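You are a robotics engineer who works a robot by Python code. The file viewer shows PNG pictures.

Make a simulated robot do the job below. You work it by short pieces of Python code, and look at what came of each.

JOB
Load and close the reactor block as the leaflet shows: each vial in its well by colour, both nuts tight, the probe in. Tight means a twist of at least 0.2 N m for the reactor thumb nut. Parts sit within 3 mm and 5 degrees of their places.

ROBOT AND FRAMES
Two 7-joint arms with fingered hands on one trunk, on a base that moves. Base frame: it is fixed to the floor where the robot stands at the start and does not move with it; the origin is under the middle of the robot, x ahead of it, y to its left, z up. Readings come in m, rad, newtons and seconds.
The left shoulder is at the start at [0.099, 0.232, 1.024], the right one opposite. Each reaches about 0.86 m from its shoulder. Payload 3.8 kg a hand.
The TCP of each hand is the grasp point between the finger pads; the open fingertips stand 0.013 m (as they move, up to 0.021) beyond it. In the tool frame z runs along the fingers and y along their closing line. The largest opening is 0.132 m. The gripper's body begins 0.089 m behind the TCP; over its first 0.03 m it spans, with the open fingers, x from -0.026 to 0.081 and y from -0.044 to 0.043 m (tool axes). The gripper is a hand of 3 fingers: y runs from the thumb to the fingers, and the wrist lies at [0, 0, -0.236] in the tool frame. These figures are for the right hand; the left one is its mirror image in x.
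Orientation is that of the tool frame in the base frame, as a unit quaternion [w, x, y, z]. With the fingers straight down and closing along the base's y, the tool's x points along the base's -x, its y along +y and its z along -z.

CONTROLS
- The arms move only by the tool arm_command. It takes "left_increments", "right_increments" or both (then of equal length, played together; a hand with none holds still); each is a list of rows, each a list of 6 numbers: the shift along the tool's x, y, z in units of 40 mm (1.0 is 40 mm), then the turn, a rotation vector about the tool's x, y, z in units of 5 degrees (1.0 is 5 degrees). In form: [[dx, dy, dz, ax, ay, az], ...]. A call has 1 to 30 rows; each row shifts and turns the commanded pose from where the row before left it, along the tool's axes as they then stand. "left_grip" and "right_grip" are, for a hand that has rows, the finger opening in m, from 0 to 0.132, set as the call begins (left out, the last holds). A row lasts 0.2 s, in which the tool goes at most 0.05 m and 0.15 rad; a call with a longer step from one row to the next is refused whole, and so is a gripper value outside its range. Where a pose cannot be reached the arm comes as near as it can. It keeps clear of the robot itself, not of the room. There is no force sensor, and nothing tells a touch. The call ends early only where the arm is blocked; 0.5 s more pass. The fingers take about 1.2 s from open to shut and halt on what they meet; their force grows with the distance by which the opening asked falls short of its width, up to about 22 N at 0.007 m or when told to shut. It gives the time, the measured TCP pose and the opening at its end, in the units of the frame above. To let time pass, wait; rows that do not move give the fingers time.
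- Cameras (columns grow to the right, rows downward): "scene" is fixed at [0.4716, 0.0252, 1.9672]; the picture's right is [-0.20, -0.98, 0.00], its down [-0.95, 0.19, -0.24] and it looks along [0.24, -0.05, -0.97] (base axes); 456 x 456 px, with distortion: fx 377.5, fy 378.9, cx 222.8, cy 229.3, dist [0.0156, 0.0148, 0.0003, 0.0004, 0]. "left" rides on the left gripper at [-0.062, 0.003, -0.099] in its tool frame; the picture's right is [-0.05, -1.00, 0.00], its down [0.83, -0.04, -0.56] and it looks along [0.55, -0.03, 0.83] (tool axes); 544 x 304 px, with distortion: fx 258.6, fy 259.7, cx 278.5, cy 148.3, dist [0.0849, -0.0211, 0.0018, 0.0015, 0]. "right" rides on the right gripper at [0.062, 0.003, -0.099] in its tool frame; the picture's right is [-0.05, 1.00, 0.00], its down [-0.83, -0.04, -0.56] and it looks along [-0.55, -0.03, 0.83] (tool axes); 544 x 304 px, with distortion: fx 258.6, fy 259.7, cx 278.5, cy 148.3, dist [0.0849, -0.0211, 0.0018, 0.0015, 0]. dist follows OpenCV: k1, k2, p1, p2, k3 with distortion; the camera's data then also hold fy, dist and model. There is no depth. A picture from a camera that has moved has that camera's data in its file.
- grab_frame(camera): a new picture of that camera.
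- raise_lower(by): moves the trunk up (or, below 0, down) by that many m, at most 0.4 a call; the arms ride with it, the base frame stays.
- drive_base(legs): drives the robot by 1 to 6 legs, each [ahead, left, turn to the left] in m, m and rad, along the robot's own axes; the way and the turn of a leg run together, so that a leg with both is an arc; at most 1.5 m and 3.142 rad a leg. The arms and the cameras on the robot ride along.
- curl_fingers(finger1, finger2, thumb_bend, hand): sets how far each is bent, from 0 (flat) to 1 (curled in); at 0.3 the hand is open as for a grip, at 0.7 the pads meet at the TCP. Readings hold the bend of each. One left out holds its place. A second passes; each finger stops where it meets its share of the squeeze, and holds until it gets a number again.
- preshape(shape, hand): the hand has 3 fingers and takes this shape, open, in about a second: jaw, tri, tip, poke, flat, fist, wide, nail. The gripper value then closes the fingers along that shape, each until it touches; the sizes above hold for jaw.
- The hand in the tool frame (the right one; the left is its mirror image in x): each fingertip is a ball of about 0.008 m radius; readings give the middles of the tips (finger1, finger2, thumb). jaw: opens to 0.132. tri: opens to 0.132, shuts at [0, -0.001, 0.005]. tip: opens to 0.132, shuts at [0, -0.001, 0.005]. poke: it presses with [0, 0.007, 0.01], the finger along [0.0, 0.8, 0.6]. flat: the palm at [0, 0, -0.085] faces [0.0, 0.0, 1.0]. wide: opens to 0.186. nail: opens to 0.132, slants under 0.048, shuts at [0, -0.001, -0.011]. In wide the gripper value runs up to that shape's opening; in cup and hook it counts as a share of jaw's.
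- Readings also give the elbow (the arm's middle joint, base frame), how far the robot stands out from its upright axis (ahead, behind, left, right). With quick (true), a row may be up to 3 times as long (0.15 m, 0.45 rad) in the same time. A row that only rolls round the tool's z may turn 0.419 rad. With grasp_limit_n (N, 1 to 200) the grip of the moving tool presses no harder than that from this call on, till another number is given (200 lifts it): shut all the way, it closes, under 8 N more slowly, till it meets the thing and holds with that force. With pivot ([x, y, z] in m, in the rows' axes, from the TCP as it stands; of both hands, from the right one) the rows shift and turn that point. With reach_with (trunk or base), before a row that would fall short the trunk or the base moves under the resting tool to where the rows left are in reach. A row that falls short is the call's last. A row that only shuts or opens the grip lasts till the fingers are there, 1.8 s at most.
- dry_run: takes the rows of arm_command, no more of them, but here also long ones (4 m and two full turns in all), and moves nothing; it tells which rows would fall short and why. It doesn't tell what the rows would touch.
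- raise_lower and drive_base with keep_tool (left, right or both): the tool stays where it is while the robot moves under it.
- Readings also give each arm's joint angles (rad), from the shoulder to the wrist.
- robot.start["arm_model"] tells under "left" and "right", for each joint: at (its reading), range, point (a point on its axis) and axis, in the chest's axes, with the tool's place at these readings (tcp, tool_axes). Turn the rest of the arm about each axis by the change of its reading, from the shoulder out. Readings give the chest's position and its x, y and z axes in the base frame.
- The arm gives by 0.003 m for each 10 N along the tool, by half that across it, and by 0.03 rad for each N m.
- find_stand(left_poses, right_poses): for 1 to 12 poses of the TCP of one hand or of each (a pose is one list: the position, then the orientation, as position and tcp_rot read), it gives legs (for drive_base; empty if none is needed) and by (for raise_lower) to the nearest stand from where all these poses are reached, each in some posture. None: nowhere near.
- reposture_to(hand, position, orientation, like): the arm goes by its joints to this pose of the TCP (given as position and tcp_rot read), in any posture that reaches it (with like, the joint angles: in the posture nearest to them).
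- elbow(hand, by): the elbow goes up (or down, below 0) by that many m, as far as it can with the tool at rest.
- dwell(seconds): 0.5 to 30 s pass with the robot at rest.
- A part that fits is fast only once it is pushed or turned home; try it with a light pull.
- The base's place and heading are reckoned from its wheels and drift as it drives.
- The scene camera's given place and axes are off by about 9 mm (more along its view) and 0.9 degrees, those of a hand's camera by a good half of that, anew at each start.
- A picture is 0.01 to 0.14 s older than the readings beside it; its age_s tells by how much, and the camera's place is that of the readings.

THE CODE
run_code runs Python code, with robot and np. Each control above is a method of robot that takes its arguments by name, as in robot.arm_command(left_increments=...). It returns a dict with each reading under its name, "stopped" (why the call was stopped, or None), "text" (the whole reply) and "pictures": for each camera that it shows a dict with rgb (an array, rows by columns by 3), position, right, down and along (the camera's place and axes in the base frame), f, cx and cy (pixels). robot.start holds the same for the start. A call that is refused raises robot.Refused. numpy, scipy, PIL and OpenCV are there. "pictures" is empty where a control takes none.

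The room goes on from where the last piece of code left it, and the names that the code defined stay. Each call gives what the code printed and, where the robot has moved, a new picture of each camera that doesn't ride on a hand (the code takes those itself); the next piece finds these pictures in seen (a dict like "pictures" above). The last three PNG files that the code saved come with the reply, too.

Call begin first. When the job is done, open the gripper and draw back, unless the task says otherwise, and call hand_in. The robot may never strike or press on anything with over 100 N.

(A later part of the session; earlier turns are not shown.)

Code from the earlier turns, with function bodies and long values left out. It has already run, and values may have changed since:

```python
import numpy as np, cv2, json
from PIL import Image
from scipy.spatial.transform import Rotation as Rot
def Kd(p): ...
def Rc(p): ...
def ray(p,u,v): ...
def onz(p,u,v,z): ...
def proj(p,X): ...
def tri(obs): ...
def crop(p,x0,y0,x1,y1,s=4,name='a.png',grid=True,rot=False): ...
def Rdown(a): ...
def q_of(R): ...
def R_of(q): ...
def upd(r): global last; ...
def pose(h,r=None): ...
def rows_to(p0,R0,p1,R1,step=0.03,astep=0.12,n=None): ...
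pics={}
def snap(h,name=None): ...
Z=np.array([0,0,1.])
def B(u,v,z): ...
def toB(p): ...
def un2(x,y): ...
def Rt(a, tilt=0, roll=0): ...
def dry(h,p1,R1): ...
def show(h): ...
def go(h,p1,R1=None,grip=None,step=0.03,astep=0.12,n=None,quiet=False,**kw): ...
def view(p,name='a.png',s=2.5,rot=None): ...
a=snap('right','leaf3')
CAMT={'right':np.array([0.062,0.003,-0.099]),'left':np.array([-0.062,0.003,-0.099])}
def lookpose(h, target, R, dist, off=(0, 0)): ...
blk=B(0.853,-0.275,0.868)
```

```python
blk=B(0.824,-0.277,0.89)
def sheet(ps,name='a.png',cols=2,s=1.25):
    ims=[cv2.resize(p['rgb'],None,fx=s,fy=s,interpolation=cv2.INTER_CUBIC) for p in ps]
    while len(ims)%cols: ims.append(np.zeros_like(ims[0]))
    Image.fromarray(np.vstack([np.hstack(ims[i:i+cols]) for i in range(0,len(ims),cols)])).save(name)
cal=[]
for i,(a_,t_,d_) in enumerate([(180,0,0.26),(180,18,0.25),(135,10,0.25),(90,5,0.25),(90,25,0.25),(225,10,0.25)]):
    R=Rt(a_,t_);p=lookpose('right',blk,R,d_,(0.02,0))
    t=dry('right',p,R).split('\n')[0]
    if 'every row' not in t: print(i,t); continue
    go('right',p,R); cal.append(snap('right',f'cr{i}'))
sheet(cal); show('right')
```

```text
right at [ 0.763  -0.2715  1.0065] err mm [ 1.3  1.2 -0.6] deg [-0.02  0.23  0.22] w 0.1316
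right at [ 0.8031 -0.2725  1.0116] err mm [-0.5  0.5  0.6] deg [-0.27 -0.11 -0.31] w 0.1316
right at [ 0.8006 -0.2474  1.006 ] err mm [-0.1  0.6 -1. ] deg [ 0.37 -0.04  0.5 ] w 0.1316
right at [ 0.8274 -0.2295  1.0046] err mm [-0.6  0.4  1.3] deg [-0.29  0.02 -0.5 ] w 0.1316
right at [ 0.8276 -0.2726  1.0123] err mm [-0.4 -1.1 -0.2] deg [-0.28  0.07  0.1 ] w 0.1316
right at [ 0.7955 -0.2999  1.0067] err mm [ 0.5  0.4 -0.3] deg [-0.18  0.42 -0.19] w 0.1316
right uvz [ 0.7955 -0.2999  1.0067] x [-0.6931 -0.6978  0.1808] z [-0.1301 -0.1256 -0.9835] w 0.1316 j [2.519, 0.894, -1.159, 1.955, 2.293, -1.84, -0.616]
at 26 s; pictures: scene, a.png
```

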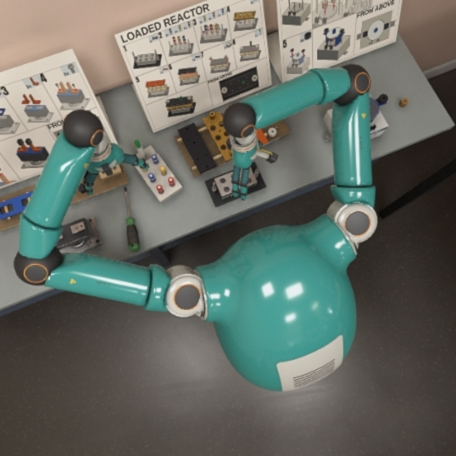

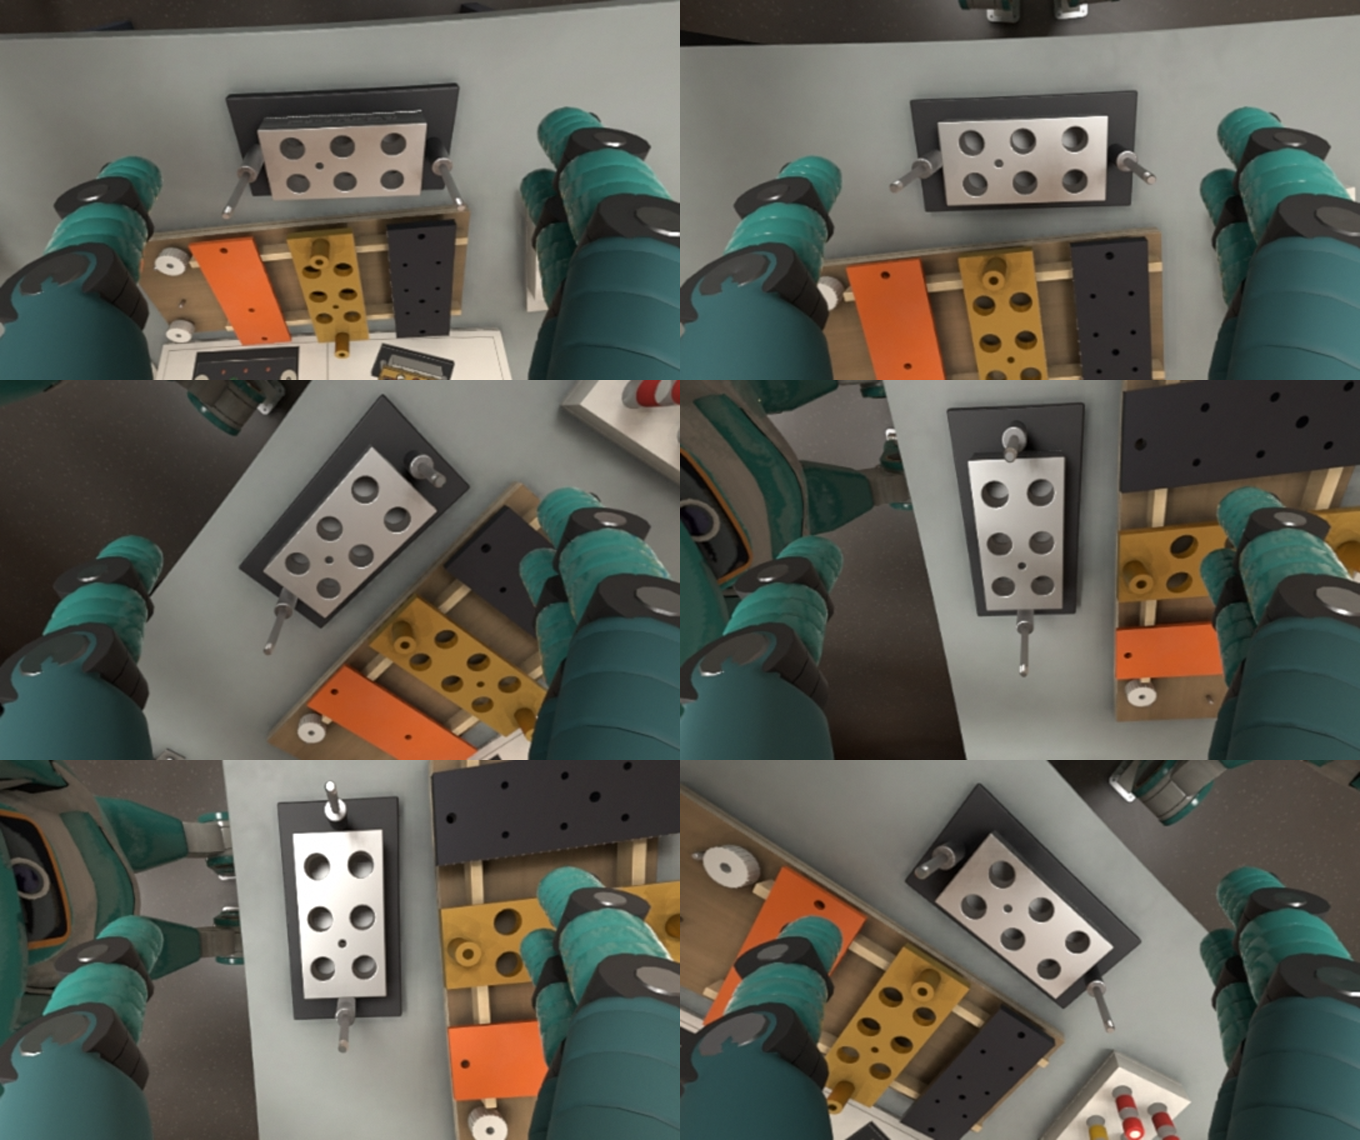

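```python
go('right',B(0.85,-0.52,1.08),Rt(180,0))
show('left')
for a_ in (135,90,45,1,225,270,315,359):
    t=dry('left',B(0.85,-0.12,1.04),Rt(a_)); print(a_,t.split('\n')[0][:300])
```

```text
right at [ 0.8504 -0.5208  1.0804] err mm [ 0.4 -0.8  0.4] deg [-0.24  0.09 -0.02] w 0.1316
left uvz [0.8889 0.0293 1.0707] x [-1.      0.0018 -0.002 ] z [ 0.002  -0.0002 -1.    ] w 0.1317 j [2.62, 1.55, -1.33, 1.813, -0.991, 2.012, -0.599]
135 every row is in reach
90 every row is in reach
45 every row is in reach
1 left hand would fall short: row 27 (row 27: joint 6, 7 at its end (1 is at the shoulder); short by 0.005 m and 0.122 rad; another posture of the arm reaches the last pose; with reach_with the robot looks for a place from which the rows are in reach)
225 every row is in reach
270 every row is in reach
315 every row is in reach
359 every row is in reach
at 29 s; pictures: scene
```

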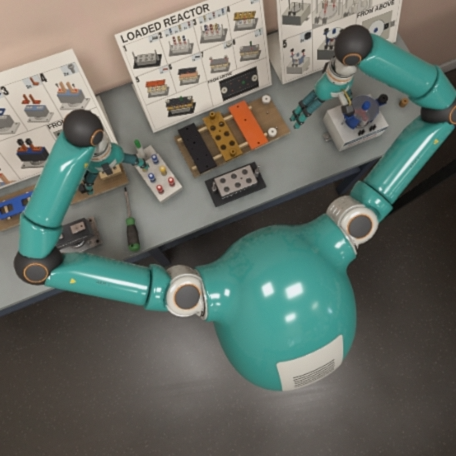

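```python
go('left',B(0.85,-0.12,1.04),Rt(270))
call=[]
for i,(a_,t_,d_) in enumerate([(270,-5,0.25),(270,-25,0.25),(225,-10,0.25),(180,-5,0.25),(270,10,0.28),(315,-10,0.25),(350,-15,0.25),(350,0,0.26)]):
    R=Rt(a_,t_);p=lookpose('left',blk,R,d_,(-0.02,0))
    t=dry('left',p,R).split('\n')[0]
    if 'every row' not in t: print(i,t); continue
    go('left',p,R); call.append(snap('left',f'cl{i}'))
sheet(call); show('left')
```

```text
left at [ 0.8503 -0.1209  1.0395] err mm [ 0.3 -0.9 -0.5] deg [-0.07 -0.09 -0.4 ] w 0.1317
left at [ 0.8204 -0.2305  1.0043] err mm [ 0.4 -0.5  1. ] deg [-0.41 -0.17 -0.15] w 0.1317
left at [ 0.8186 -0.2705  1.0118] err mm [-1.4  1.1 -0.7] deg [ 0.16 -0.09  0.3 ] w 0.1317
left at [ 0.8482 -0.2477  1.0066] err mm [ 0.8  0.3 -0.4] deg [ 0.54  0.16 -0.07] w 0.1317
left at [ 0.871  -0.2726  1.0053] err mm [-0.1  0.4  2. ] deg [ 0.12  0.06 -0.03] w 0.1317
left at [ 0.8195 -0.1804  1.0088] err mm [ 0.3  1.1 -0.1] deg [-0.06  0.02  0.05] w 0.1317
left at [ 0.7964 -0.256   1.0054] err mm [ 1.4 -2.3 -1.6] deg [ 0.29 -0.3  -0.4 ] w 0.1317
left at [ 0.7963 -0.2766  1.0097] err mm [-0.7 -0.3 -0. ] deg [-0.28 -0.06  0.46] w 0.1317
7 left hand would fall short: row 3 (row 3: joint 1, 7 at its end (1 is at the shoulder); short by 0.007 m and 0.052 rad; another posture of the arm reaches the last pose; with reach_with the robot looks for a place from which the rows are in reach)
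left uvz [ 0.7963 -0.2766  1.0097] x [ 0.9495 -0.1756 -0.2599] z [-0.2568  0.0402 -0.9656] w 0.1317 j [2.789, 0.764, -1.553, 1.733, -0.628, 1.576, 2.889]
at 44 s; pictures: scene, a.png
```

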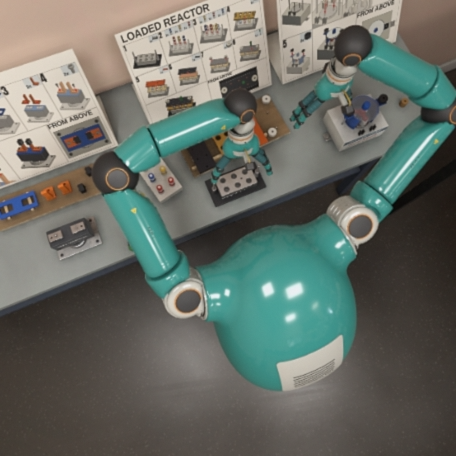

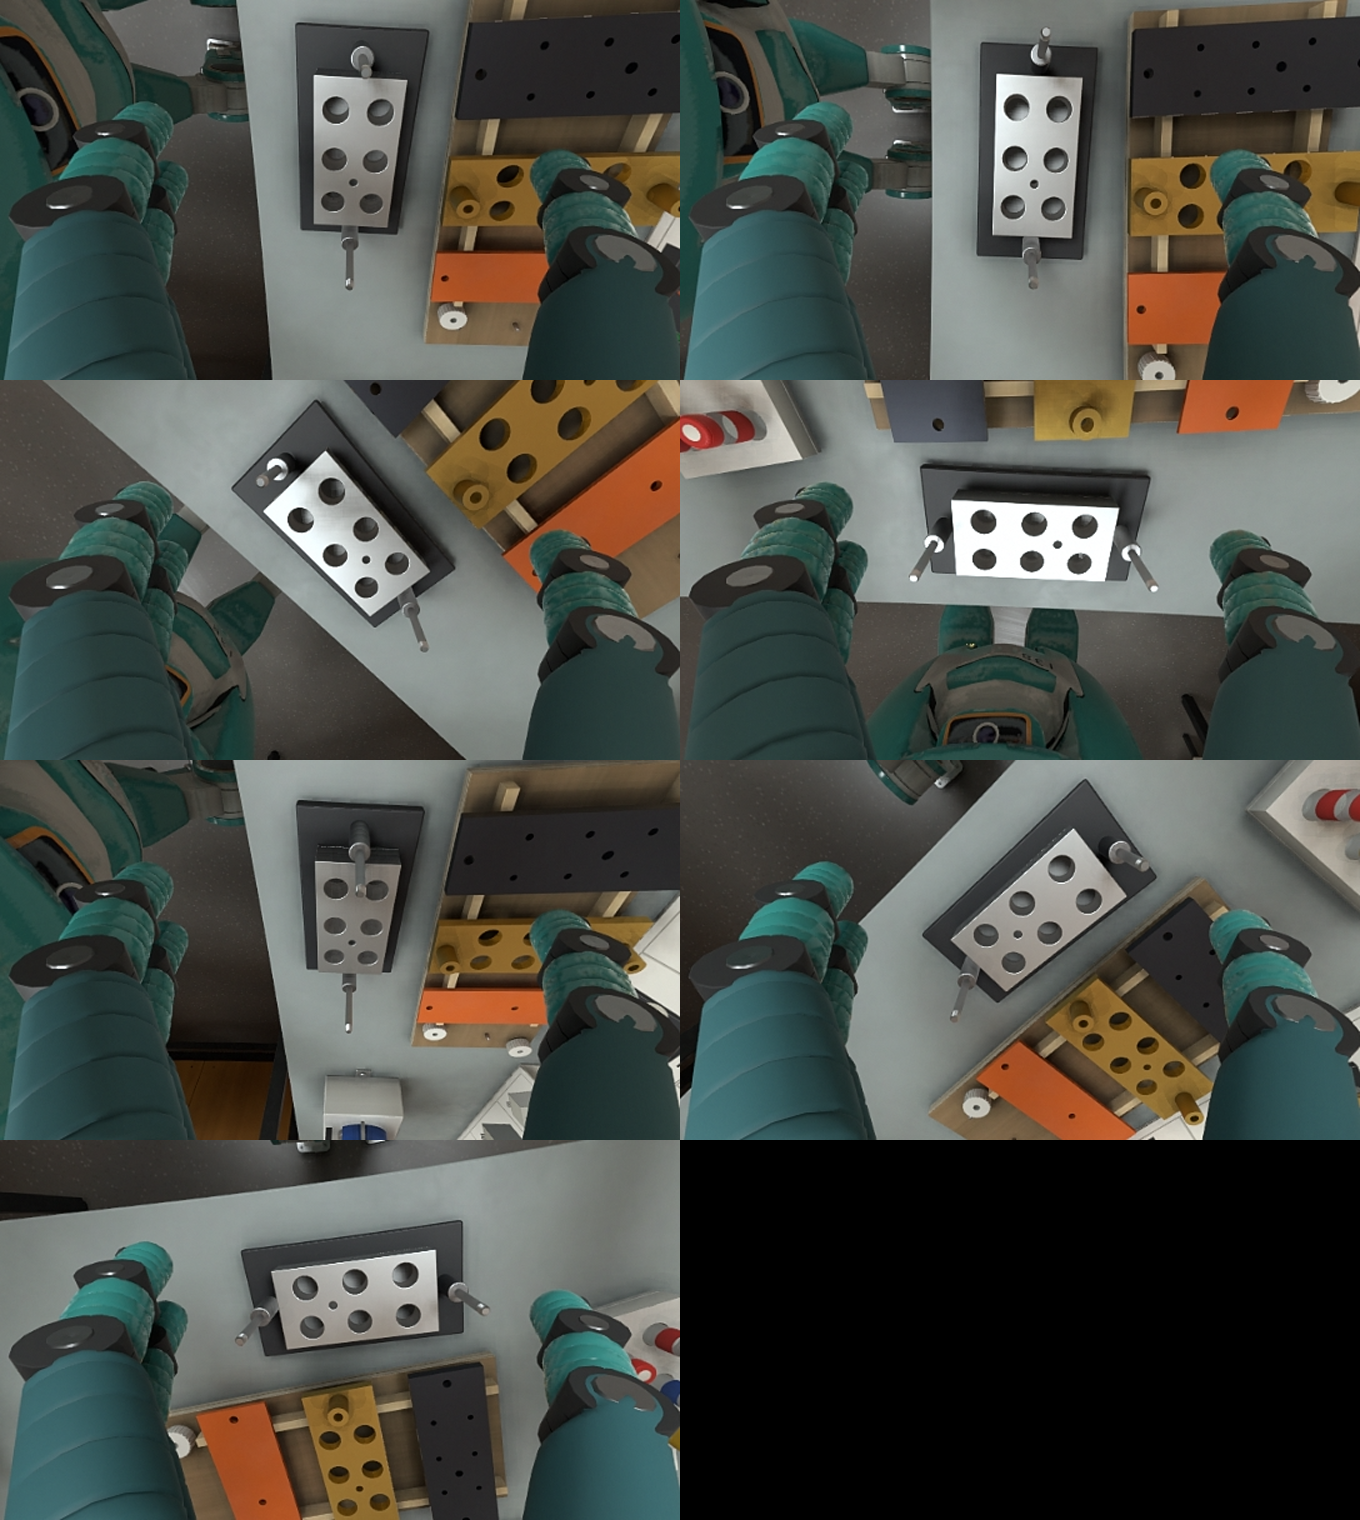

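```python
from scipy.optimize import least_squares, minimize
from scipy.ndimage import map_coordinates, gaussian_filter
DEL={'left':np.zeros(6),'right':np.zeros(6),'scene':np.zeros(6)}
def C(p,d=None):
    d=DEL[p['h']] if d is None else d
    R=Rc(p); u_,_,vt=np.linalg.svd(R); R=u_@vt
    q=dict(p); R2=R@Rot.from_rotvec(d[3:]).as_matrix()
    q['position']=np.array(p['position'])+R@d[:3]; q['right'],q['down'],q['along']=R2.T
    return q
def circ(c,r,n=48,N=Z):
    t=np.linspace(0,2*np.pi,n,endpoint=False); e1=np.cross(N,[0.3,0.9,0.1]); e1/=np.linalg.norm(e1); e2=np.cross(N,e1)
    return np.array(c)+r*(np.outer(np.cos(t),e1)+np.outer(np.sin(t),e2))
def samp(g,uv): return map_coordinates(g,[uv[:,1],uv[:,0]],order=1,mode='nearest')
def gray(p,ch=None):
    im=p['rgb'].astype(float)
    return gaussian_filter(im.mean(2) if ch is None else im@np.array(ch,float),0.5)
def fitcirc(q,c,r,sign=1,search=0.003,g=None,fixr=False):
    # q: corrected camera; dark inside for sign=1; returns centre on plane z=c[2], radius, score
    g=gray(q) if g is None else g
    c=np.array(c,float); px=np.linalg.norm(c-q['position'])/q['f']
    def sc_(x):
        cc=c+[x[0],x[1],0]; rr=r+(0 if fixr else x[2])
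        d=sign*(samp(g,proj(q,circ(cc,rr+0.7*px)))-samp(g,proj(q,circ(cc,rr-0.7*px))))
        return -np.mean(np.sign(d)*np.abs(d)**0.7)
    gs=np.arange(-search,search+1e-9,px*0.8)
    best=min(((sc_([a,b,0]),a,b) for a in gs for b in gs))
    x0=np.array([best[1],best[2],0])
    res=minimize(lambda x:sc_(x*1e-3),x0*1e3,method='Nelder-Mead',options=dict(initial_simplex=x0*1e3+np.vstack([np.zeros(3),np.eye(3)*0.4]),xatol=0.01,fatol=0.01))
    x=res.x*1e-3
    return c+[x[0],x[1],0],r+(0 if fixr else x[2]),-res.fun
def sh(x,y): return ((x%680+.5)/1.25-.5,(y%380+.5)/1.25-.5)
Pc=dict(cr0=(319,166),cr1=(999,163),cr2=(329,560),cr3=(1022,566),cr4=(342,943),cr5=(1008,908),cl0=(353,183),cl1=(1034,184),cl2=(366,560),cl3=(1058,545),cl4=(352,942),cl5=(1018,934),cl6=(333,1305))
for hh in 'rl':
    X,e=tri([(pics[k],*sh(*v)) for k,v in Pc.items() if k[1]==hh]);print(toB(X),e)
X,e=tri([(pics[k],*sh(*v)) for k,v in Pc.items()]);zt=X[2]
p=pics['cr1']
W0={n:onz(p,*sh(*c),zt) for n,c in dict(P=(999,163),FR=(971,142),FM=(1023,141),FL=(1075,139),BR=(975,184),BM=(1025,182),BL=(1075,181)).items()}
for n in W0: print(n,toB(W0[n]))
OBS=[]
for k,v in Pc.items():
    p=pics[k]; off=onz(p,*sh(*v),zt)-W0['P']; o=[]
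    for n in W0:
        c,r_,s_=fitcirc(p,W0[n]+off,0.003 if n=='P' else 0.0083,search=0.002)
        OBS.append((k,n,proj(p,c)[0])); o.append((round(r_*1e3,1),round(s_)))
    print(k,o)
```

```text
[ 0.8218 -0.295   0.892 ] [array([ 1. , -0.7]), array([1.7, 0.2]), array([0.7, 0.1]), array([0.6, 1. ]), array([1.5, 3.7]), array([ 2.7, -0.8])]
[ 0.8254 -0.2923  0.8917] [array([-1.3, -0.6]), array([-2.3,  2.6]), array([-2.7, -2.7]), array([-5.7, -2.2]), array([-2.5,  0.1]), array([-1.8,  3.5]), array([-2.8,  4.7])]
P [ 0.822  -0.2968  0.8897]
FR [ 0.8057 -0.3161  0.8897]
FM [ 0.8065 -0.2782  0.8897]
FL [ 0.8068 -0.2406  0.8897]
BR [ 0.8373 -0.316   0.8897]
BM [ 0.8373 -0.2782  0.8897]
BL [ 0.8381 -0.2408  0.8897]
cr0 [(np.float64(3.0), 15), (np.float64(9.2), 14), (np.float64(9.1), 15), (np.float64(9.1), 16), (np.float64(9.0), 14), (np.float64(9.0), 15), (np.float64(9.1), 17)]
cr1 [(np.float64(3.0), 17), (np.float64(9.3), 19), (np.float64(9.4), 19), (np.float64(9.4), 20), (np.float64(9.2), 17), (np.float64(9.2), 16), (np.float64(9.3), 17)]
cr2 [(np.float64(3.0), 15), (np.float64(9.2), 14), (np.float64(9.3), 16), (np.float64(9.2), 19), (np.float64(9.1), 13), (np.float64(9.2), 15), (np.float64(9.2), 17)]
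cr3 [(np.float64(2.9), 16), (np.float64(9.1), 16), (np.float64(9.2), 17), (np.float64(9.3), 21), (np.float64(9.0), 13), (np.float64(9.2), 15), (np.float64(9.3), 19)]
cr4 [(np.float64(3.0), 24), (np.float64(9.2), 22), (np.float64(9.3), 24), (np.float64(9.3), 23), (np.float64(9.2), 21), (np.float64(9.3), 23), (np.float64(9.4), 23)]
cr5 [(np.float64(3.0), 19), (np.float64(9.3), 15), (np.float64(9.3), 20), (np.float64(9.3), 23), (np.float64(9.2), 17), (np.float64(9.2), 19), (np.float64(9.2), 20)]
cl0 [(np.float64(3.1), 17), (np.float64(9.0), 17), (np.float64(9.2), 18), (np.float64(9.2), 24), (np.float64(9.1), 14), (np.float64(9.2), 18), (np.float64(9.2), 21)]
cl1 [(np.float64(3.2), 25), (np.float64(9.2), 24), (np.float64(9.3), 27), (np.float64(9.3), 26), (np.float64(9.1), 23), (np.float64(9.2), 25), (np.float64(9.3), 24)]
cl2 [(np.float64(3.1), 28), (np.float64(9.1), 27), (np.float64(9.2), 29), (np.float64(9.2), 30), (np.float64(9.2), 23), (np.float64(9.2), 23), (np.float64(9.2), 24)]
cl3 [(np.float64(3.2), 30), (np.float64(9.2), 29), (np.float64(9.2), 30), (np.float64(9.2), 31), (np.float64(9.3), 30), (np.float64(9.3), 30), (np.float64(9.2), 31)]
cl4 [(np.float64(2.9), 16), (np.float64(8.9), 13), (np.float64(9.0), 15), (np.float64(9.0), 17), (np.float64(8.8), 12), (np.float64(8.9), 13), (np.float64(8.7), 12)]
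cl5 [(np.float64(3.2), 20), (np.float64(9.1), 19), (np.float64(9.2), 21), (np.float64(9.2), 24), (np.float64(9.1), 18), (np.float64(9.2), 20), (np.float64(9.2), 22)]
cl6 [(np.float64(3.1), 20), (np.float64(9.1), 22), (np.float64(9.2), 23), (np.float64(9.2), 24), (np.float64(9.1), 19), (np.float64(9.1), 20), (np.float64(9.1), 21)]
at 44 s; pictures: none, as the robot has not moved
```

```python
def BA(OBS,X0,sp=0.0003,sa=0.0015,spx=0.25,verbose=True):
    names=list(X0); ks=sorted({o[0] for o in OBS})
    by={k:[(names.index(n),uv) for kk,n,uv in OBS if kk==k] for k in ks}
    def unpack(x):
        return dict(left=x[:6],right=x[6:12]),x[12:12+3*len(names)].reshape(-1,3),x[12+3*len(names):].reshape(-1,6)
    def f(x):
        D,X,E=unpack(x); out=[]
        for i,k in enumerate(ks):
            q=C(pics[k],D[pics[k]['h']]+E[i])
            out.append(((proj(q,X[[a for a,_ in by[k]]])-np.array([b for _,b in by[k]]))/spx).ravel())
        out.append((E/np.r_[[sp]*3,[sa]*3]).ravel()); out.append(x[:12]/np.tile(np.r_[[0.005]*3,[0.01]*3],2))
        return np.concatenate(out)
    x0=np.r_[DEL['left'],DEL['right'],np.array([X0[n] for n in names]).ravel(),np.zeros(6*len(ks))]
    res=least_squares(f,x0,x_scale=1e-3,loss='soft_l1',f_scale=2)
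    D,X,E=unpack(res.x); cov=np.linalg.inv(res.jac.T@res.jac); sd=np.sqrt(np.diag(cov))
    if verbose:
        print('rms px',np.sqrt(np.mean(res.fun[:2*len(OBS)]**2))*spx)
        for h in D: print(h,D[h]*1e3)
        print('sd',sd[:12]*1e3); print('E rms',np.sqrt((E**2).mean(0))*1e3)
        for i,n in enumerate(names): print(n,toB(X[i]),sd[12+3*i:15+3*i]*1e3)
    return D,dict(zip(names,X)),dict(zip(ks,E))
D,W,E=BA(OBS,W0)
DEL.update(D)
for k in E: print(k,E[k]*1e3)
```

```text
rms px 0.1013658909778969
left [-2.9186  3.5467 -3.3855 -0.6033 -4.2304  4.2209]
right [  3.5017  -0.6558   1.2239 -12.3184  -4.735    0.4234]
sd [1.2072 1.2699 3.4888 5.036  5.1114 6.3817 1.3327 1.3569 3.4099 5.5396 5.7528 6.451 ]
E rms [0.1733 0.1978 0.1381 1.3312 1.0458 0.5401]
P [ 0.8227 -0.2934  0.8967] [0.2343 0.3028 0.9504]
FR [ 0.8076 -0.3113  0.8966] [0.3439 0.5613 0.9663]
FM [ 0.8079 -0.2753  0.8965] [0.3016 0.2221 0.9368]
FL [ 0.8081 -0.2391  0.8967] [0.4403 0.5443 0.9204]
BR [ 0.8377 -0.3116  0.8966] [0.4155 0.5063 0.9683]
BM [ 0.8379 -0.2754  0.8966] [0.2852 0.2234 0.9395]
BL [ 0.8383 -0.2393  0.8967] [0.3498 0.5981 0.9201]
cl0 [ 0.1261 -0.0378  0.1975  0.5332  0.4617  0.5808]
cl1 [-0.2248  0.2847 -0.1631 -1.739  -1.3712  0.1888]
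cl2 [ 0.1271 -0.4437 -0.1594  3.33    1.2715 -1.556 ]
cl3 [ 0.1332 -0.2417  0.1224  1.4026  0.6889  0.3013]
cl4 [-0.2735  0.0884 -0.0159 -1.0414 -1.7747  0.0209]
cl5 [ 0.0397  0.2943  0.1552 -1.658   0.1537  0.4048]
cl6 [ 0.0321  0.0218 -0.1462 -0.0987  0.2302 -0.0063]
cr0 [-0.158   0.2008  0.0612 -1.3106 -0.9792 -0.0294]
cr1 [ 0.2648 -0.0706  0.1514  0.3854  1.6676  0.0226]
cr2 [-0.0023 -0.1594 -0.1356  0.8814 -0.1373  0.1914]
cr3 [-0.2055  0.0171 -0.0825 -0.1812 -1.0862 -0.3246]
cr4 [-0.1134  0.056  -0.1432 -0.3157 -0.6153 -0.4645]
cr5 [ 0.2498 -0.0416  0.1549  0.2326  1.2209  0.6199]
at 44 s; pictures: none, as the robot has not moved
```

```python
def still(h,name=None,t=0.5):
    upd(robot.dwell(seconds=t)); return snap(h,name)
call=[]
for i,(u_,v_,z_,a_,t_) in enumerate([(0.87,-0.22,1.06,330,-15),(0.90,-0.32,1.0,300,-20),(0.88,-0.12,1.07,270,-15),(0.93,-0.02,1.06,270,-25),(0.93,0.05,1.04,270,-5),(0.87,-0.03,1.04,340,-15)]):
    R=Rt(a_,t_);p=B(u_,v_,z_)
    t=dry('left',p,R).split('\n')[0]
    if 'every row' not in t: print(i,t); continue
    go('left',p,R); p0=pose('left')[0]; call.append(still('left',f'dl{i}')); print((pose('left')[0]-p0)*1e3)
sheet(call); show('left')
```

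```text
left at [ 0.8684 -0.2188  1.0607] err mm [-1.6  1.2  0.7] deg [-0.25 -0.11 -0.27] w 0.1317
[-0.1 -0.1 -0.1]
left at [ 0.9004 -0.3193  0.9999] err mm [ 0.4  0.7 -0.1] deg [ 0.33 -0.14  0.16] w 0.1317
[-0.2  0.3  0.1]
left at [ 0.8821 -0.1208  1.0714] err mm [ 2.1 -0.8  1.4] deg [0.14 0.15 0.23] w 0.1317
[-0.5 -0.2 -0.2]
left at [ 0.9276 -0.0191  1.059 ] err mm [-2.4  0.9 -1. ] deg [-0.12 -0.11 -0.23] w 0.1317
[-0.1 -0.4  0.2]
left at [0.9295 0.0488 1.0396] err mm [-0.5 -1.2 -0.4] deg [-0.25  0.01  0.26] w 0.1317
[ 0.  -0.4  0.1]
left at [ 0.8726 -0.0301  1.0398] err mm [ 2.6 -0.1 -0.2] deg [-0.31  0.04 -0.28] w 0.1317
[ 0.3  0.1 -0.1]
left uvz [ 0.8729 -0.0301  1.0397] x [ 0.9088 -0.3277 -0.2584] z [-0.2445  0.0835 -0.966 ] w 0.1317 j [2.813, 1.34, -1.723, 1.778, -0.792, 1.93, 2.262]
at 57 s; pictures: scene, a.png
```

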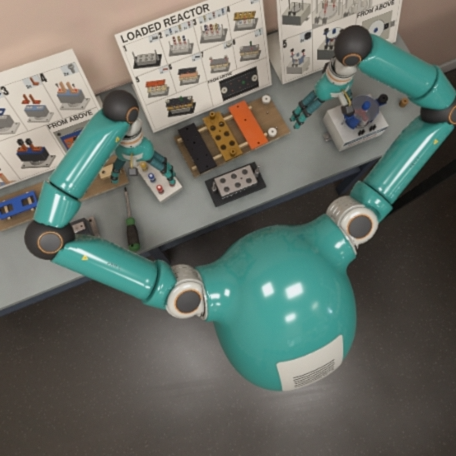

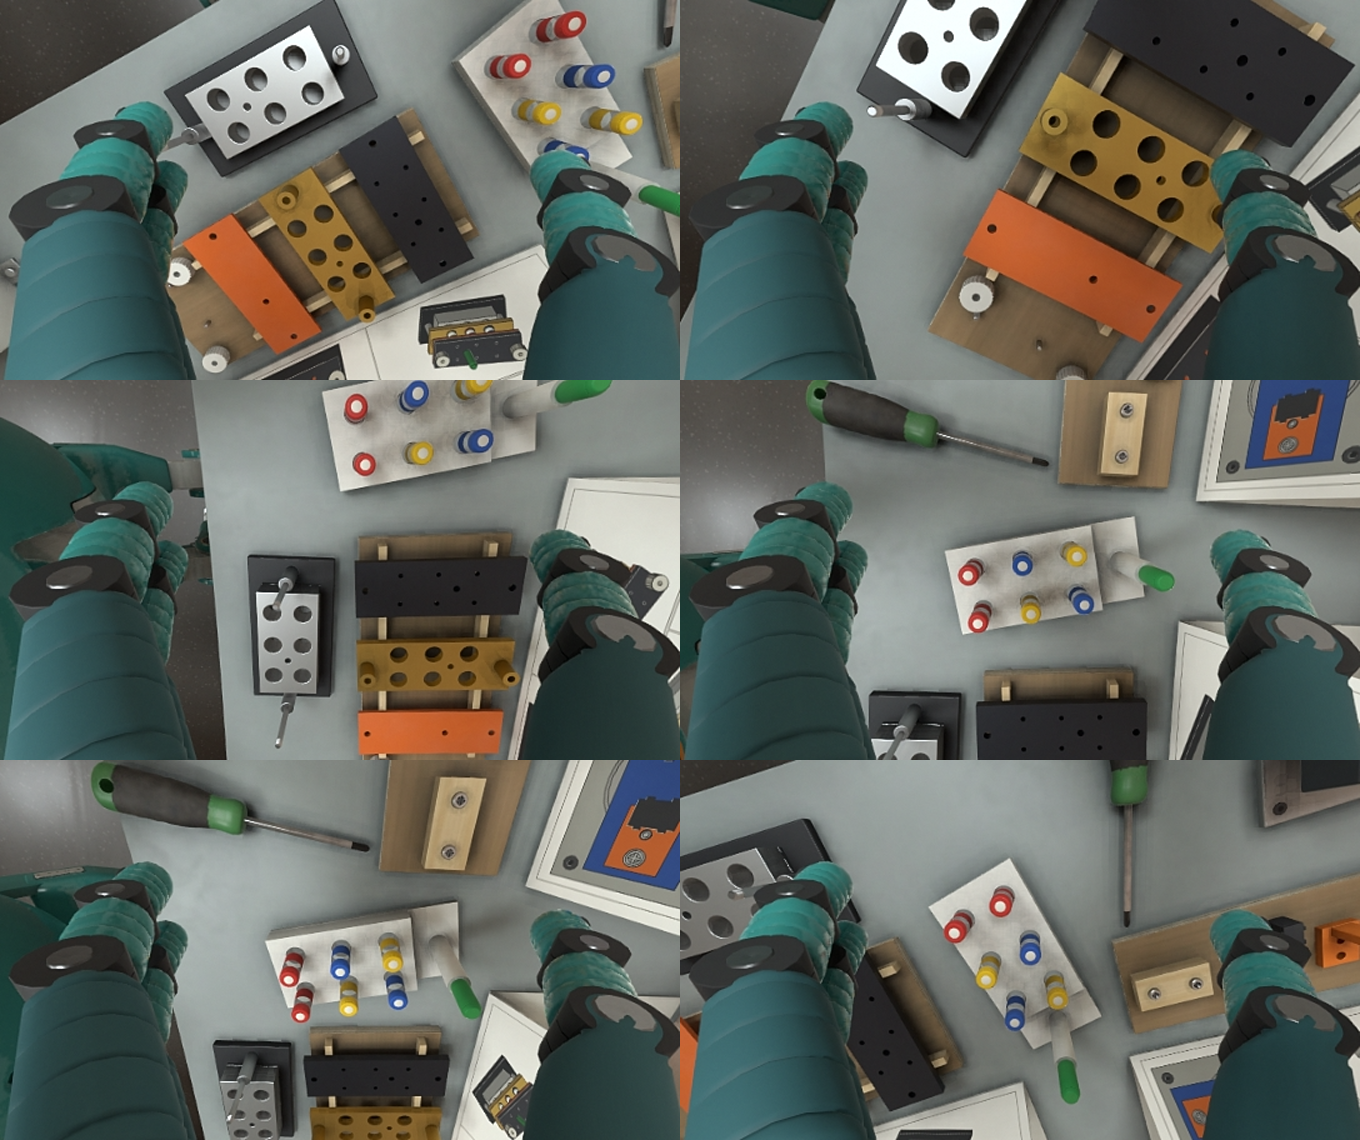

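```python
go('left',B(0.88,0.06,1.06),Rt(300,-10))
call=[]
for i,(u_,v_,z_,a_,t_) in enumerate([(0.93,-0.45,1.0,180,10),(0.93,-0.34,1.0,180,18),(0.93,-0.24,1.0,180,18),(0.90,-0.26,1.09,180,20),(0.97,-0.27,1.0,90,18),(0.98,-0.40,0.99,90,15),(0.85,-0.30,1.08,130,15),(0.815,-0.28,0.975,180,22)]):
    R=Rt(a_,t_);p=B(u_,v_,z_)
    if i==7: p=B(u_,v_,0.99)
    t=dry('right',p,R).split('\n')[0]
    if 'every row' not in t: print(i,t); continue
    go('right',p,R); call.append(still('right',f'dr{i}'))
sheet(call); show('right')
```

```text
left at [0.88   0.0536 1.058 ] err mm [-0.  -6.4 -2. ] deg [-0.73 -0.65 -3.18] w 0.1317
right at [ 0.9321 -0.449   0.9994] err mm [ 2.1  1.  -0.6] deg [-0.13 -0.1  -0.07] w 0.1316
right at [ 0.9282 -0.3406  0.9997] err mm [-1.8 -0.6 -0.3] deg [0.17 0.29 0.34] w 0.1316
right at [ 0.9299 -0.2395  1.    ] err mm [-0.1  0.5  0. ] deg [ 0.19 -0.42 -0.11] w 0.1316
right at [ 0.9016 -0.2606  1.0908] err mm [ 1.6 -0.6  0.8] deg [-0.06  0.02  0.03] w 0.1316
right at [ 0.967  -0.2695  1.0004] err mm [-3.   0.5  0.4] deg [-0.14  0.13  0.27] w 0.1316
right at [ 0.9818 -0.3994  0.9902] err mm [1.8 0.6 0.2] deg [0.17 0.04 0.27] w 0.1316
right at [ 0.848  -0.3006  1.081 ] err mm [-2.  -0.6  1. ] deg [-0.01 -0.46 -0.49] w 0.1316
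right at [ 0.815  -0.2799  0.9886] err mm [ 0.   0.1 -1.4] deg [-0.25  0.1  -0.04] w 0.1316
right uvz [ 0.8151 -0.2801  0.9889] x [-0.9265  0.0013  0.3763] z [-0.3763  0.0047 -0.9265] w 0.1316 j [2.428, 0.902, -1.243, 1.798, 2.389, -1.747, -0.014]
at 76 s; pictures: scene, a.png
```

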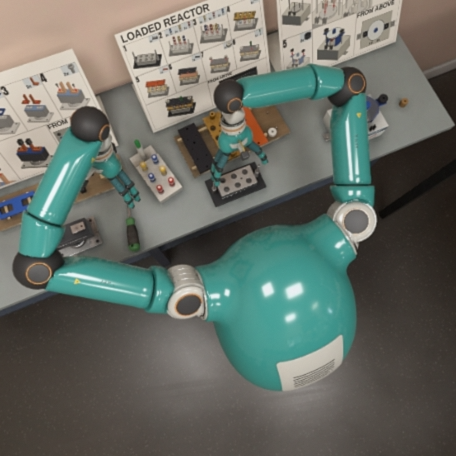

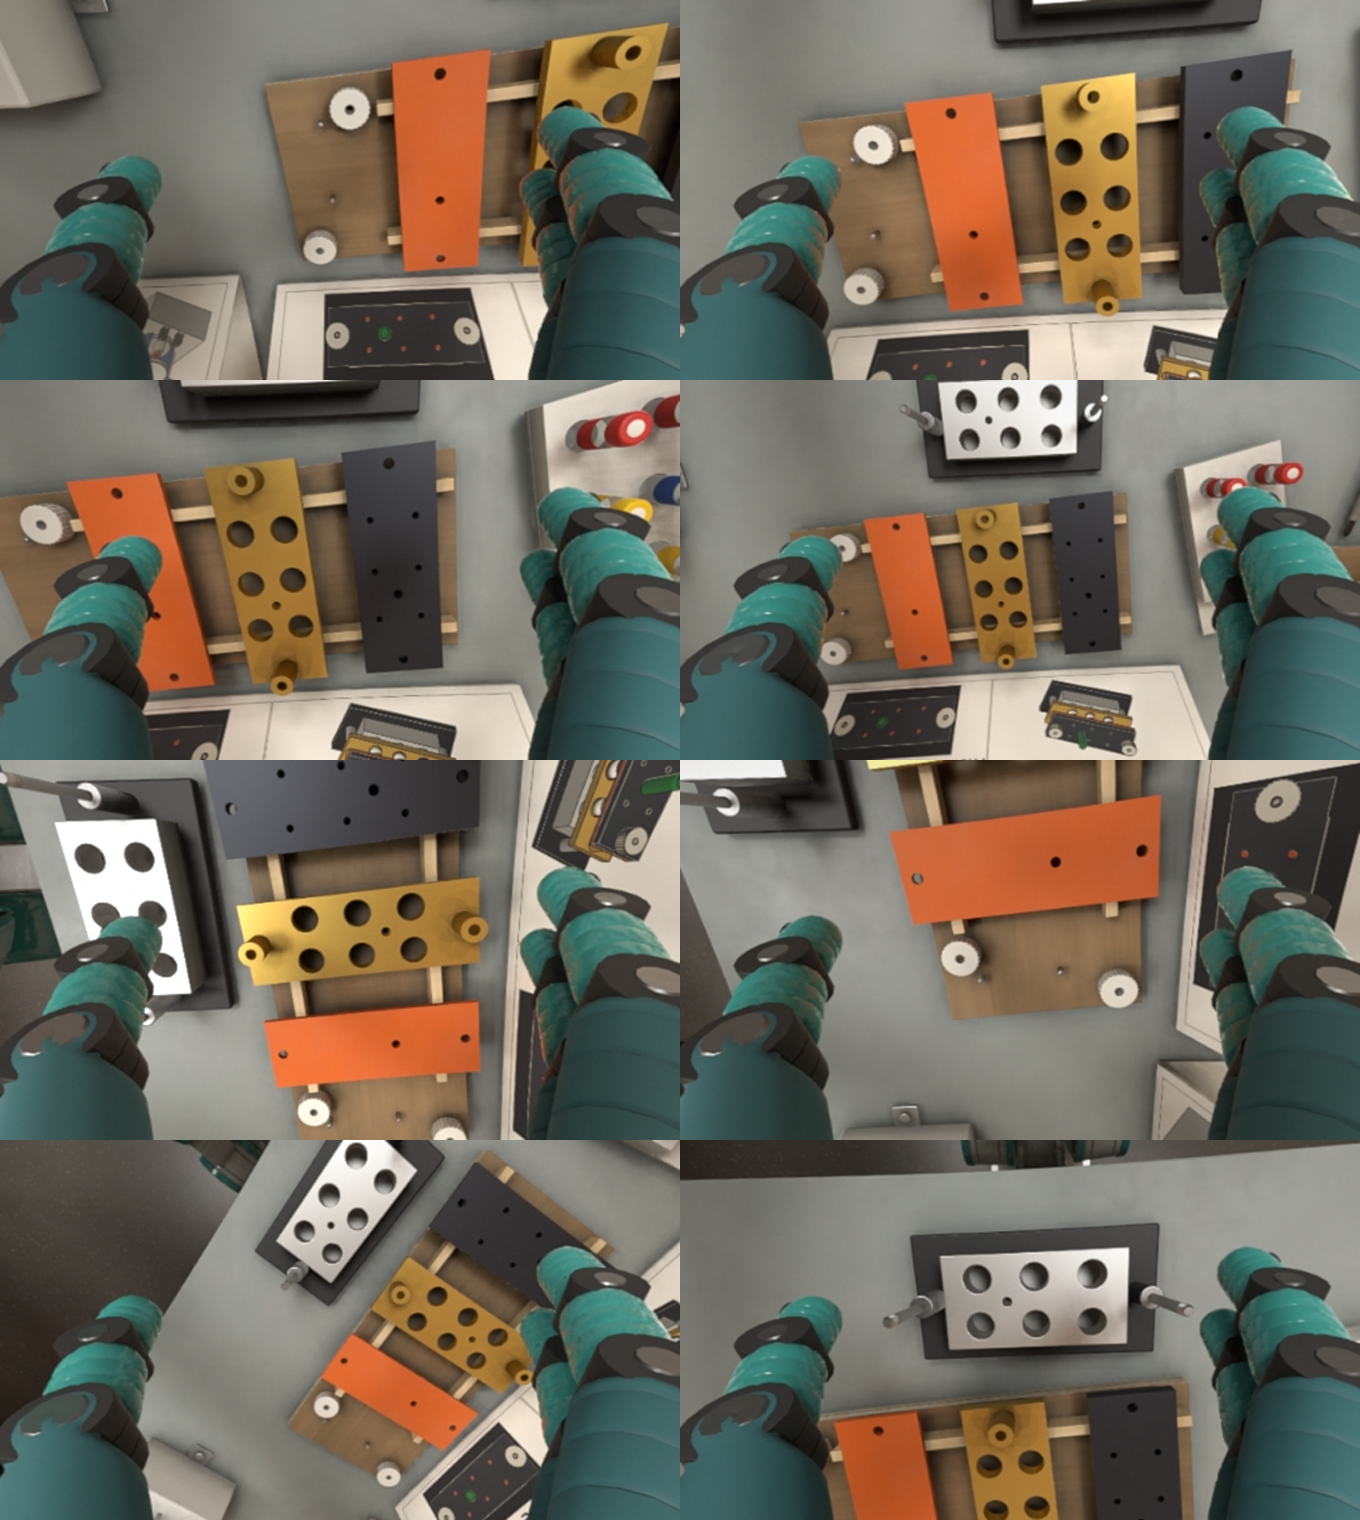

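```python
def tr(*a):
    X,e=tri([(C(pics[k]),*sh(x,y)) for k,x,y in a]); return X,e
F={}
def addF(n,r_,sign,ch,*a):
    X,e=tr(*a); F[n]=dict(X=X,r=r_,sign=sign,ch=ch); print(n,toB(X),e)
RED=(1,0,0);GR=(1/3,1/3,1/3);BLU=(0,0,1)
for n in W: F[n]=dict(X=W[n],r=0.003 if n=='P' else 0.009,sign=1,ch=GR)
addF('On',0.0035,1,RED,('dr0',440,74),('dr1',951,113),('dr4',283,1055),('dl1',992,229))
addF('Op',0.003,1,RED,('dr0',440,200),('dr1',973,235),('dr4',396,1044),('dl1',1093,279))
addF('Of',0.0035,1,RED,('dr0',440,258),('dr1',984,296),('dr4',465,1039),('dl1',1151,309))
addF('Yp',0.003,1,RED,('dr2',276,606),('dr1',1096,224),('dr4',385,931),('dl1',1161,180))
for n,a,b,c in [('Y1',(1069,152),(311,960),(1083,162)),('Y2',(1114,146),(304,918),(1106,124)),('Y3',(1073,202),(362,954),(1127,187)),('Y4',(1117,198),(357,912),(1151,149)),('Y5',(1077,247),(413,949),(1171,210)),('Y6',(1119,244),(410,906),(1195,174))]:
    addF(n,0.009,1,RED,('dr1',*a),('dr4',*b),('dl1',*c))
addF('Yn',0.0035,1,RED,('dr2',241,481),('dr1',1093,97),('dr4',250,954),('dl1',1054,121))
addF('Yf',0.0035,1,RED,('dr2',282,686),('dr1',1107,306),('dr4',477,930))
addF('Kn',0.0035,1,GR,('dr2',389,463),('dr4',231,808),('dl0',372,143))
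addF('Kp',0.003,1,GR,('dr2',398,594),('dr4',374,790),('dl0',417,222),('dl1',1242,60))
addF('Kf',0.0035,1,GR,('dr2',403,659),('dr4',462,775),('dl0',440,263),('dl1',1309,100))
addF('N1',0.0028,1,GR,('dr0',349,109),('dr1',873,145),('dr5',959,958),('dl1',975,298))
addF('N2',0.0028,1,GR,('dr0',319,248),('dr1',861,290),('dr5',1119,992))
addF('VR1',0.004,-1,BLU,('dl2',364,464),('dl3',978,623),('dl4',301,1014),('dl5',954,933),('dl0',521,66))
addF('VR2',0.004,-1,BLU,('dl2',356,406),('dl3',967,575),('dl4',289,977),('dl5',1000,904),('dl0',577,24))
addF('VY1',0.004,-1,BLU,('dl2',422,454),('dl3',1031,614),('dl4',349,1009),('dl5',986,979),('dl0',551,114))
addF('VB1',0.004,-1,RED,('dl2',418,393),('dl3',1022,565),('dl4',341,970),('dl5',1031,955),('dl0',606,76))
addF('VB2',0.004,-1,RED,('dl2',484,441),('dl3',1086,605),('dl4',398,1002),('dl5',1015,1022))
addF('VY2',0.004,-1,BLU,('dl3',1077,556),('dl4',393,962),('dl5',1058,999),('dl0',634,124))
```

```text
On [ 0.9119 -0.3906  0.8927] [array([-0.4,  0.3]), array([ 0.1, -0.2]), array([-0.2,  0.5]), array([ 0.5, -0.5])]
Op [ 0.9996 -0.3847  0.8924] [array([-0.6,  0.1]), array([ 0.7, -0.7]), array([-0.3,  0.4]), array([0.7, 0.3])]
Of [ 1.0512 -0.3815  0.8925] [array([-0.2,  0.1]), array([ 0.4, -0.2]), array([0. , 0.2]), array([0. , 0.1])]
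Yp [ 0.9936 -0.2955  0.8965] [array([ 1.2, -0.6]), array([ 0.4, -0.4]), array([0.3, 1.4]), array([0.3, 0.6])]
Y1 [ 0.9408 -0.3136  0.8944] [array([-0.1, -1.1]), array([0.3, 0.2]), array([0.8, 0.3])]
Y2 [ 0.9388 -0.2836  0.894 ] [array([ 0.1, -0.9]), array([0.6, 0.5]), array([ 0.6, -0.2])]
Y3 [ 0.9774 -0.3115  0.8934] [array([-0.1, -0.5]), array([0.4, 0.5]), array([ 0.4, -0.4])]
Y4 [ 0.9752 -0.2811  0.8942] [array([-0. , -0.9]), array([0.4, 0.4]), array([ 0.7, -0. ])]
Y5 [ 1.0129 -0.309   0.8942] [array([0.4, 0.5]), array([0.3, 0.3]), array([-0.8, -0.4])]
Y6 [ 1.011  -0.279   0.8941] [array([ 0.2, -0.2]), array([0.5, 0.5]), array([-0. , -0.4])]
Yn [ 0.9058 -0.3013  0.9164] [array([ 1.5, -0.2]), array([-0.1, -1.3]), array([0.2, 1.3]), array([1. , 0.5])]
Yf [ 1.0472 -0.2925  0.9151] [array([1.1, 0.2]), array([-0.3,  0.3]), array([-0.7,  0.8])]
Kn [ 0.8991 -0.2135  0.8919] [array([ 0.3, -0.7]), array([0.2, 1.7]), array([1. , 0.1])]
Kp [ 0.9876 -0.208   0.8951] [array([ 0.5, -1.1]), array([-0.9,  1.2]), array([1.4, 0.7]), array([-0.6,  1.3])]
Kf [ 1.0384 -0.205   0.8971] [array([ 0.4, -1.4]), array([-1.6,  2.7]), array([2.1, 1.2]), array([-0.5,  0.6])]
N1 [ 0.9304 -0.4475  0.8904] [array([-0.1,  0.3]), array([-0.7, -0.5]), array([-0.1, -0.2]), array([ 0.4, -0.2])]
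N2 [ 1.0424 -0.4785  0.8883] [array([-0.6,  1.5]), array([-0.5, -0.9]), array([-0.5, -1.5])]
VR1 [ 0.8896 -0.0951  0.9238] [array([0.9, 0.7]), array([-0.2, -0.3]), array([-0.3,  0.4]), array([1. , 0.4]), array([-0.5, -1. ])]
VR2 [ 0.8805 -0.0557  0.9243] [array([-0.2,  0. ]), array([ 0.4, -0.5]), array([-0.5,  0.6]), array([1. , 1.9]), array([-1.3, -1.6])]
VY1 [ 0.9324 -0.0859  0.9246] [array([0.3, 0. ]), array([-0.2,  0. ]), array([-0.3, -0.3]), array([0.1, 1.2]), array([-0.5, -0.9])]
VB1 [ 0.9239 -0.046   0.9246] [array([-0.2, -0.1]), array([ 0.4, -0.1]), array([-0.4,  0.2]), array([0.5, 1.1]), array([-0.9, -0.8])]
VB2 [ 0.9758 -0.0761  0.9245] [array([-1. ,  0.4]), array([-1. , -0.3]), array([ 0.6, -0.2]), array([0.2, 1.2])]
VY2 [ 0.9665 -0.0365  0.9247] [array([-0.2, -0.5]), array([0.1, 0.4]), array([0.6, 1.5]), array([-1.5, -1.2])]
at 76 s; pictures: none, as the robot has not moved
```

```python
def fingermask(p):
    im=cv2.GaussianBlur(p['rgb'],(5,5),0).astype(int)
    m=((im[...,1]-im[...,0]>18)&(im[...,2]-im[...,0]>10)&(im[...,1]>im[...,2]-25)).astype(np.uint8)
    m=cv2.morphologyEx(m,cv2.MORPH_OPEN,np.ones((5,5)));m=cv2.morphologyEx(m,cv2.MORPH_CLOSE,np.ones((31,31)))
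    return cv2.dilate(m,np.ones((15,15)))
keys=[k for k in pics if k[:2] in('cr','cl','dr','dl')]
OBS=[];rad={}
for k in keys:
    q=C(pics[k]);m=fingermask(q);gs={}
    for n,f_ in F.items():
        if n[0] in 'KN': continue
        if (q['along']@(f_['X']-q['position']))<0.05: continue
        v_=(f_['X']-q['position']); 
        if -v_[2]/np.linalg.norm(v_)<0.62 or v_@q['along']/np.linalg.norm(v_)<0.6: continue
        uv=proj(q,circ(f_['X'],f_['r']*1.3,12))
        if uv.min()<3 or uv[:,0].max()>540 or uv[:,1].max()>300: continue
        if m[uv[:,1].astype(int),uv[:,0].astype(int)].any(): continue
        g=gs.setdefault(f_['ch'],gray(q,f_['ch']))
        c,r_,s_=fitcirc(q,f_['X'],f_['r'],f_['sign'],0.002,g)
        if s_>7 and abs(r_-f_['r'])<0.0009:
            OBS.append((k,n,proj(q,c)[0])); rad.setdefault(n,[]).append(r_*1e3)
print({n:(len(v),round(float(np.median(v)),2)) for n,v in rad.items()})
X0={n:F[n]['X'] for n in rad if len(rad[n])>=2}
OBS=[o for o in OBS if o[1] in X0]
D,W,E=BA(OBS,X0)
DEL.update(D)
```

```text
{'P': (19, 2.95), 'FR': (19, 9.0), 'FM': (18, 9.07), 'FL': (18, 9.03), 'BR': (19, 8.94), 'BM': (18, 8.99), 'BL': (19, 9.02), 'On': (21, 3.3), 'Y1': (19, 9.23), 'Y2': (18, 9.27), 'Yn': (23, 3.41), 'Op': (14, 2.97), 'Yp': (13, 2.98), 'Y3': (14, 9.26), 'Y4': (13, 9.19), 'Y5': (11, 9.2), 'Y6': (11, 9.22), 'Of': (10, 3.24), 'Yf': (7, 3.35), 'VR1': (6, 3.94), 'VR2': (6, 3.97), 'VY1': (5, 3.8), 'VB1': (5, 3.93), 'VY2': (4, 3.8), 'VB2': (4, 3.91)}
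rms px 0.09593857403571164
left [-2.2734  2.5813 -2.7775 -5.2455 -5.4371  1.0971]
right [  3.4292  -1.8157   2.1674 -16.1782  -3.8888  -3.8535]
sd [0.2678 0.3839 0.7337 1.1518 1.0408 1.1024 0.2297 0.3817 0.742  1.259  0.9972 1.0387]
E rms [0.2644 0.2883 0.3362 1.6748 1.1173 1.3425]
P [ 0.8229 -0.2936  0.8964] [0.1654 0.1649 0.7281]
FR [ 0.8079 -0.3116  0.8963] [0.1715 0.1747 0.7313]
FM [ 0.808  -0.2756  0.8961] [0.1691 0.1678 0.7255]
FL [ 0.8081 -0.2395  0.8963] [0.1729 0.1732 0.7174]
BR [ 0.8379 -0.3118  0.8963] [0.1666 0.1678 0.735 ]
BM [ 0.8381 -0.2757  0.8962] [0.1642 0.161  0.7284]
BL [ 0.8383 -0.2396  0.8963] [0.167  0.1653 0.7177]
On [ 0.9116 -0.3911  0.8907] [0.2007 0.209  0.7657]
Y1 [ 0.9405 -0.3138  0.8948] [0.1986 0.1799 0.7623]
Y2 [ 0.9383 -0.2838  0.8948] [0.1915 0.1738 0.7543]
Yn [ 0.9054 -0.3011  0.9149] [0.1616 0.1563 0.7375]
Op [ 0.9994 -0.3849  0.8909] [0.2698 0.2433 0.8015]
Yp [ 0.9932 -0.2949  0.8949] [0.2579 0.2072 0.794 ]
Y3 [ 0.9764 -0.3113  0.8949] [0.2345 0.1988 0.7834]
Y4 [ 0.9743 -0.2812  0.8948] [0.2301 0.1944 0.7815]
Y5 [ 1.0125 -0.3087  0.8947] [0.2848 0.2221 0.8125]
Y6 [ 1.0103 -0.2787  0.8948] [0.2756 0.2181 0.8056]
Of [ 1.0514 -0.3812  0.891 ] [0.3525 0.277  0.845 ]
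Yf [ 1.0454 -0.2913  0.9148] [0.3481 0.2423 0.8513]
VR1 [ 0.89   -0.0957  0.9258] [0.2473 0.2351 0.8213]
VR2 [ 0.8811 -0.0569  0.9255] [0.268  0.2495 0.8245]
VY1 [ 0.9327 -0.086   0.9255] [0.2795 0.2453 0.8524]
VB1 [ 0.9238 -0.0471  0.9258] [0.2909 0.2607 0.8512]
VY2 [ 0.9665 -0.0373  0.9258] [0.3314 0.2862 0.8652]
VB2 [ 0.9755 -0.0762  0.9258] [0.3608 0.2773 0.948 ]
at 76 s; pictures: none, as the robot has not moved
```

```python
crop(pics['dl0'],350,0,544,190,6,'a.png'); crop(pics['dr7'],140,50,430,190,4.5,'b.png'); crop(pics['dr5'],190,120,400,220,6,'c.png');
```

```text
at 76 s; pictures: a.png, b.png, c.png
```

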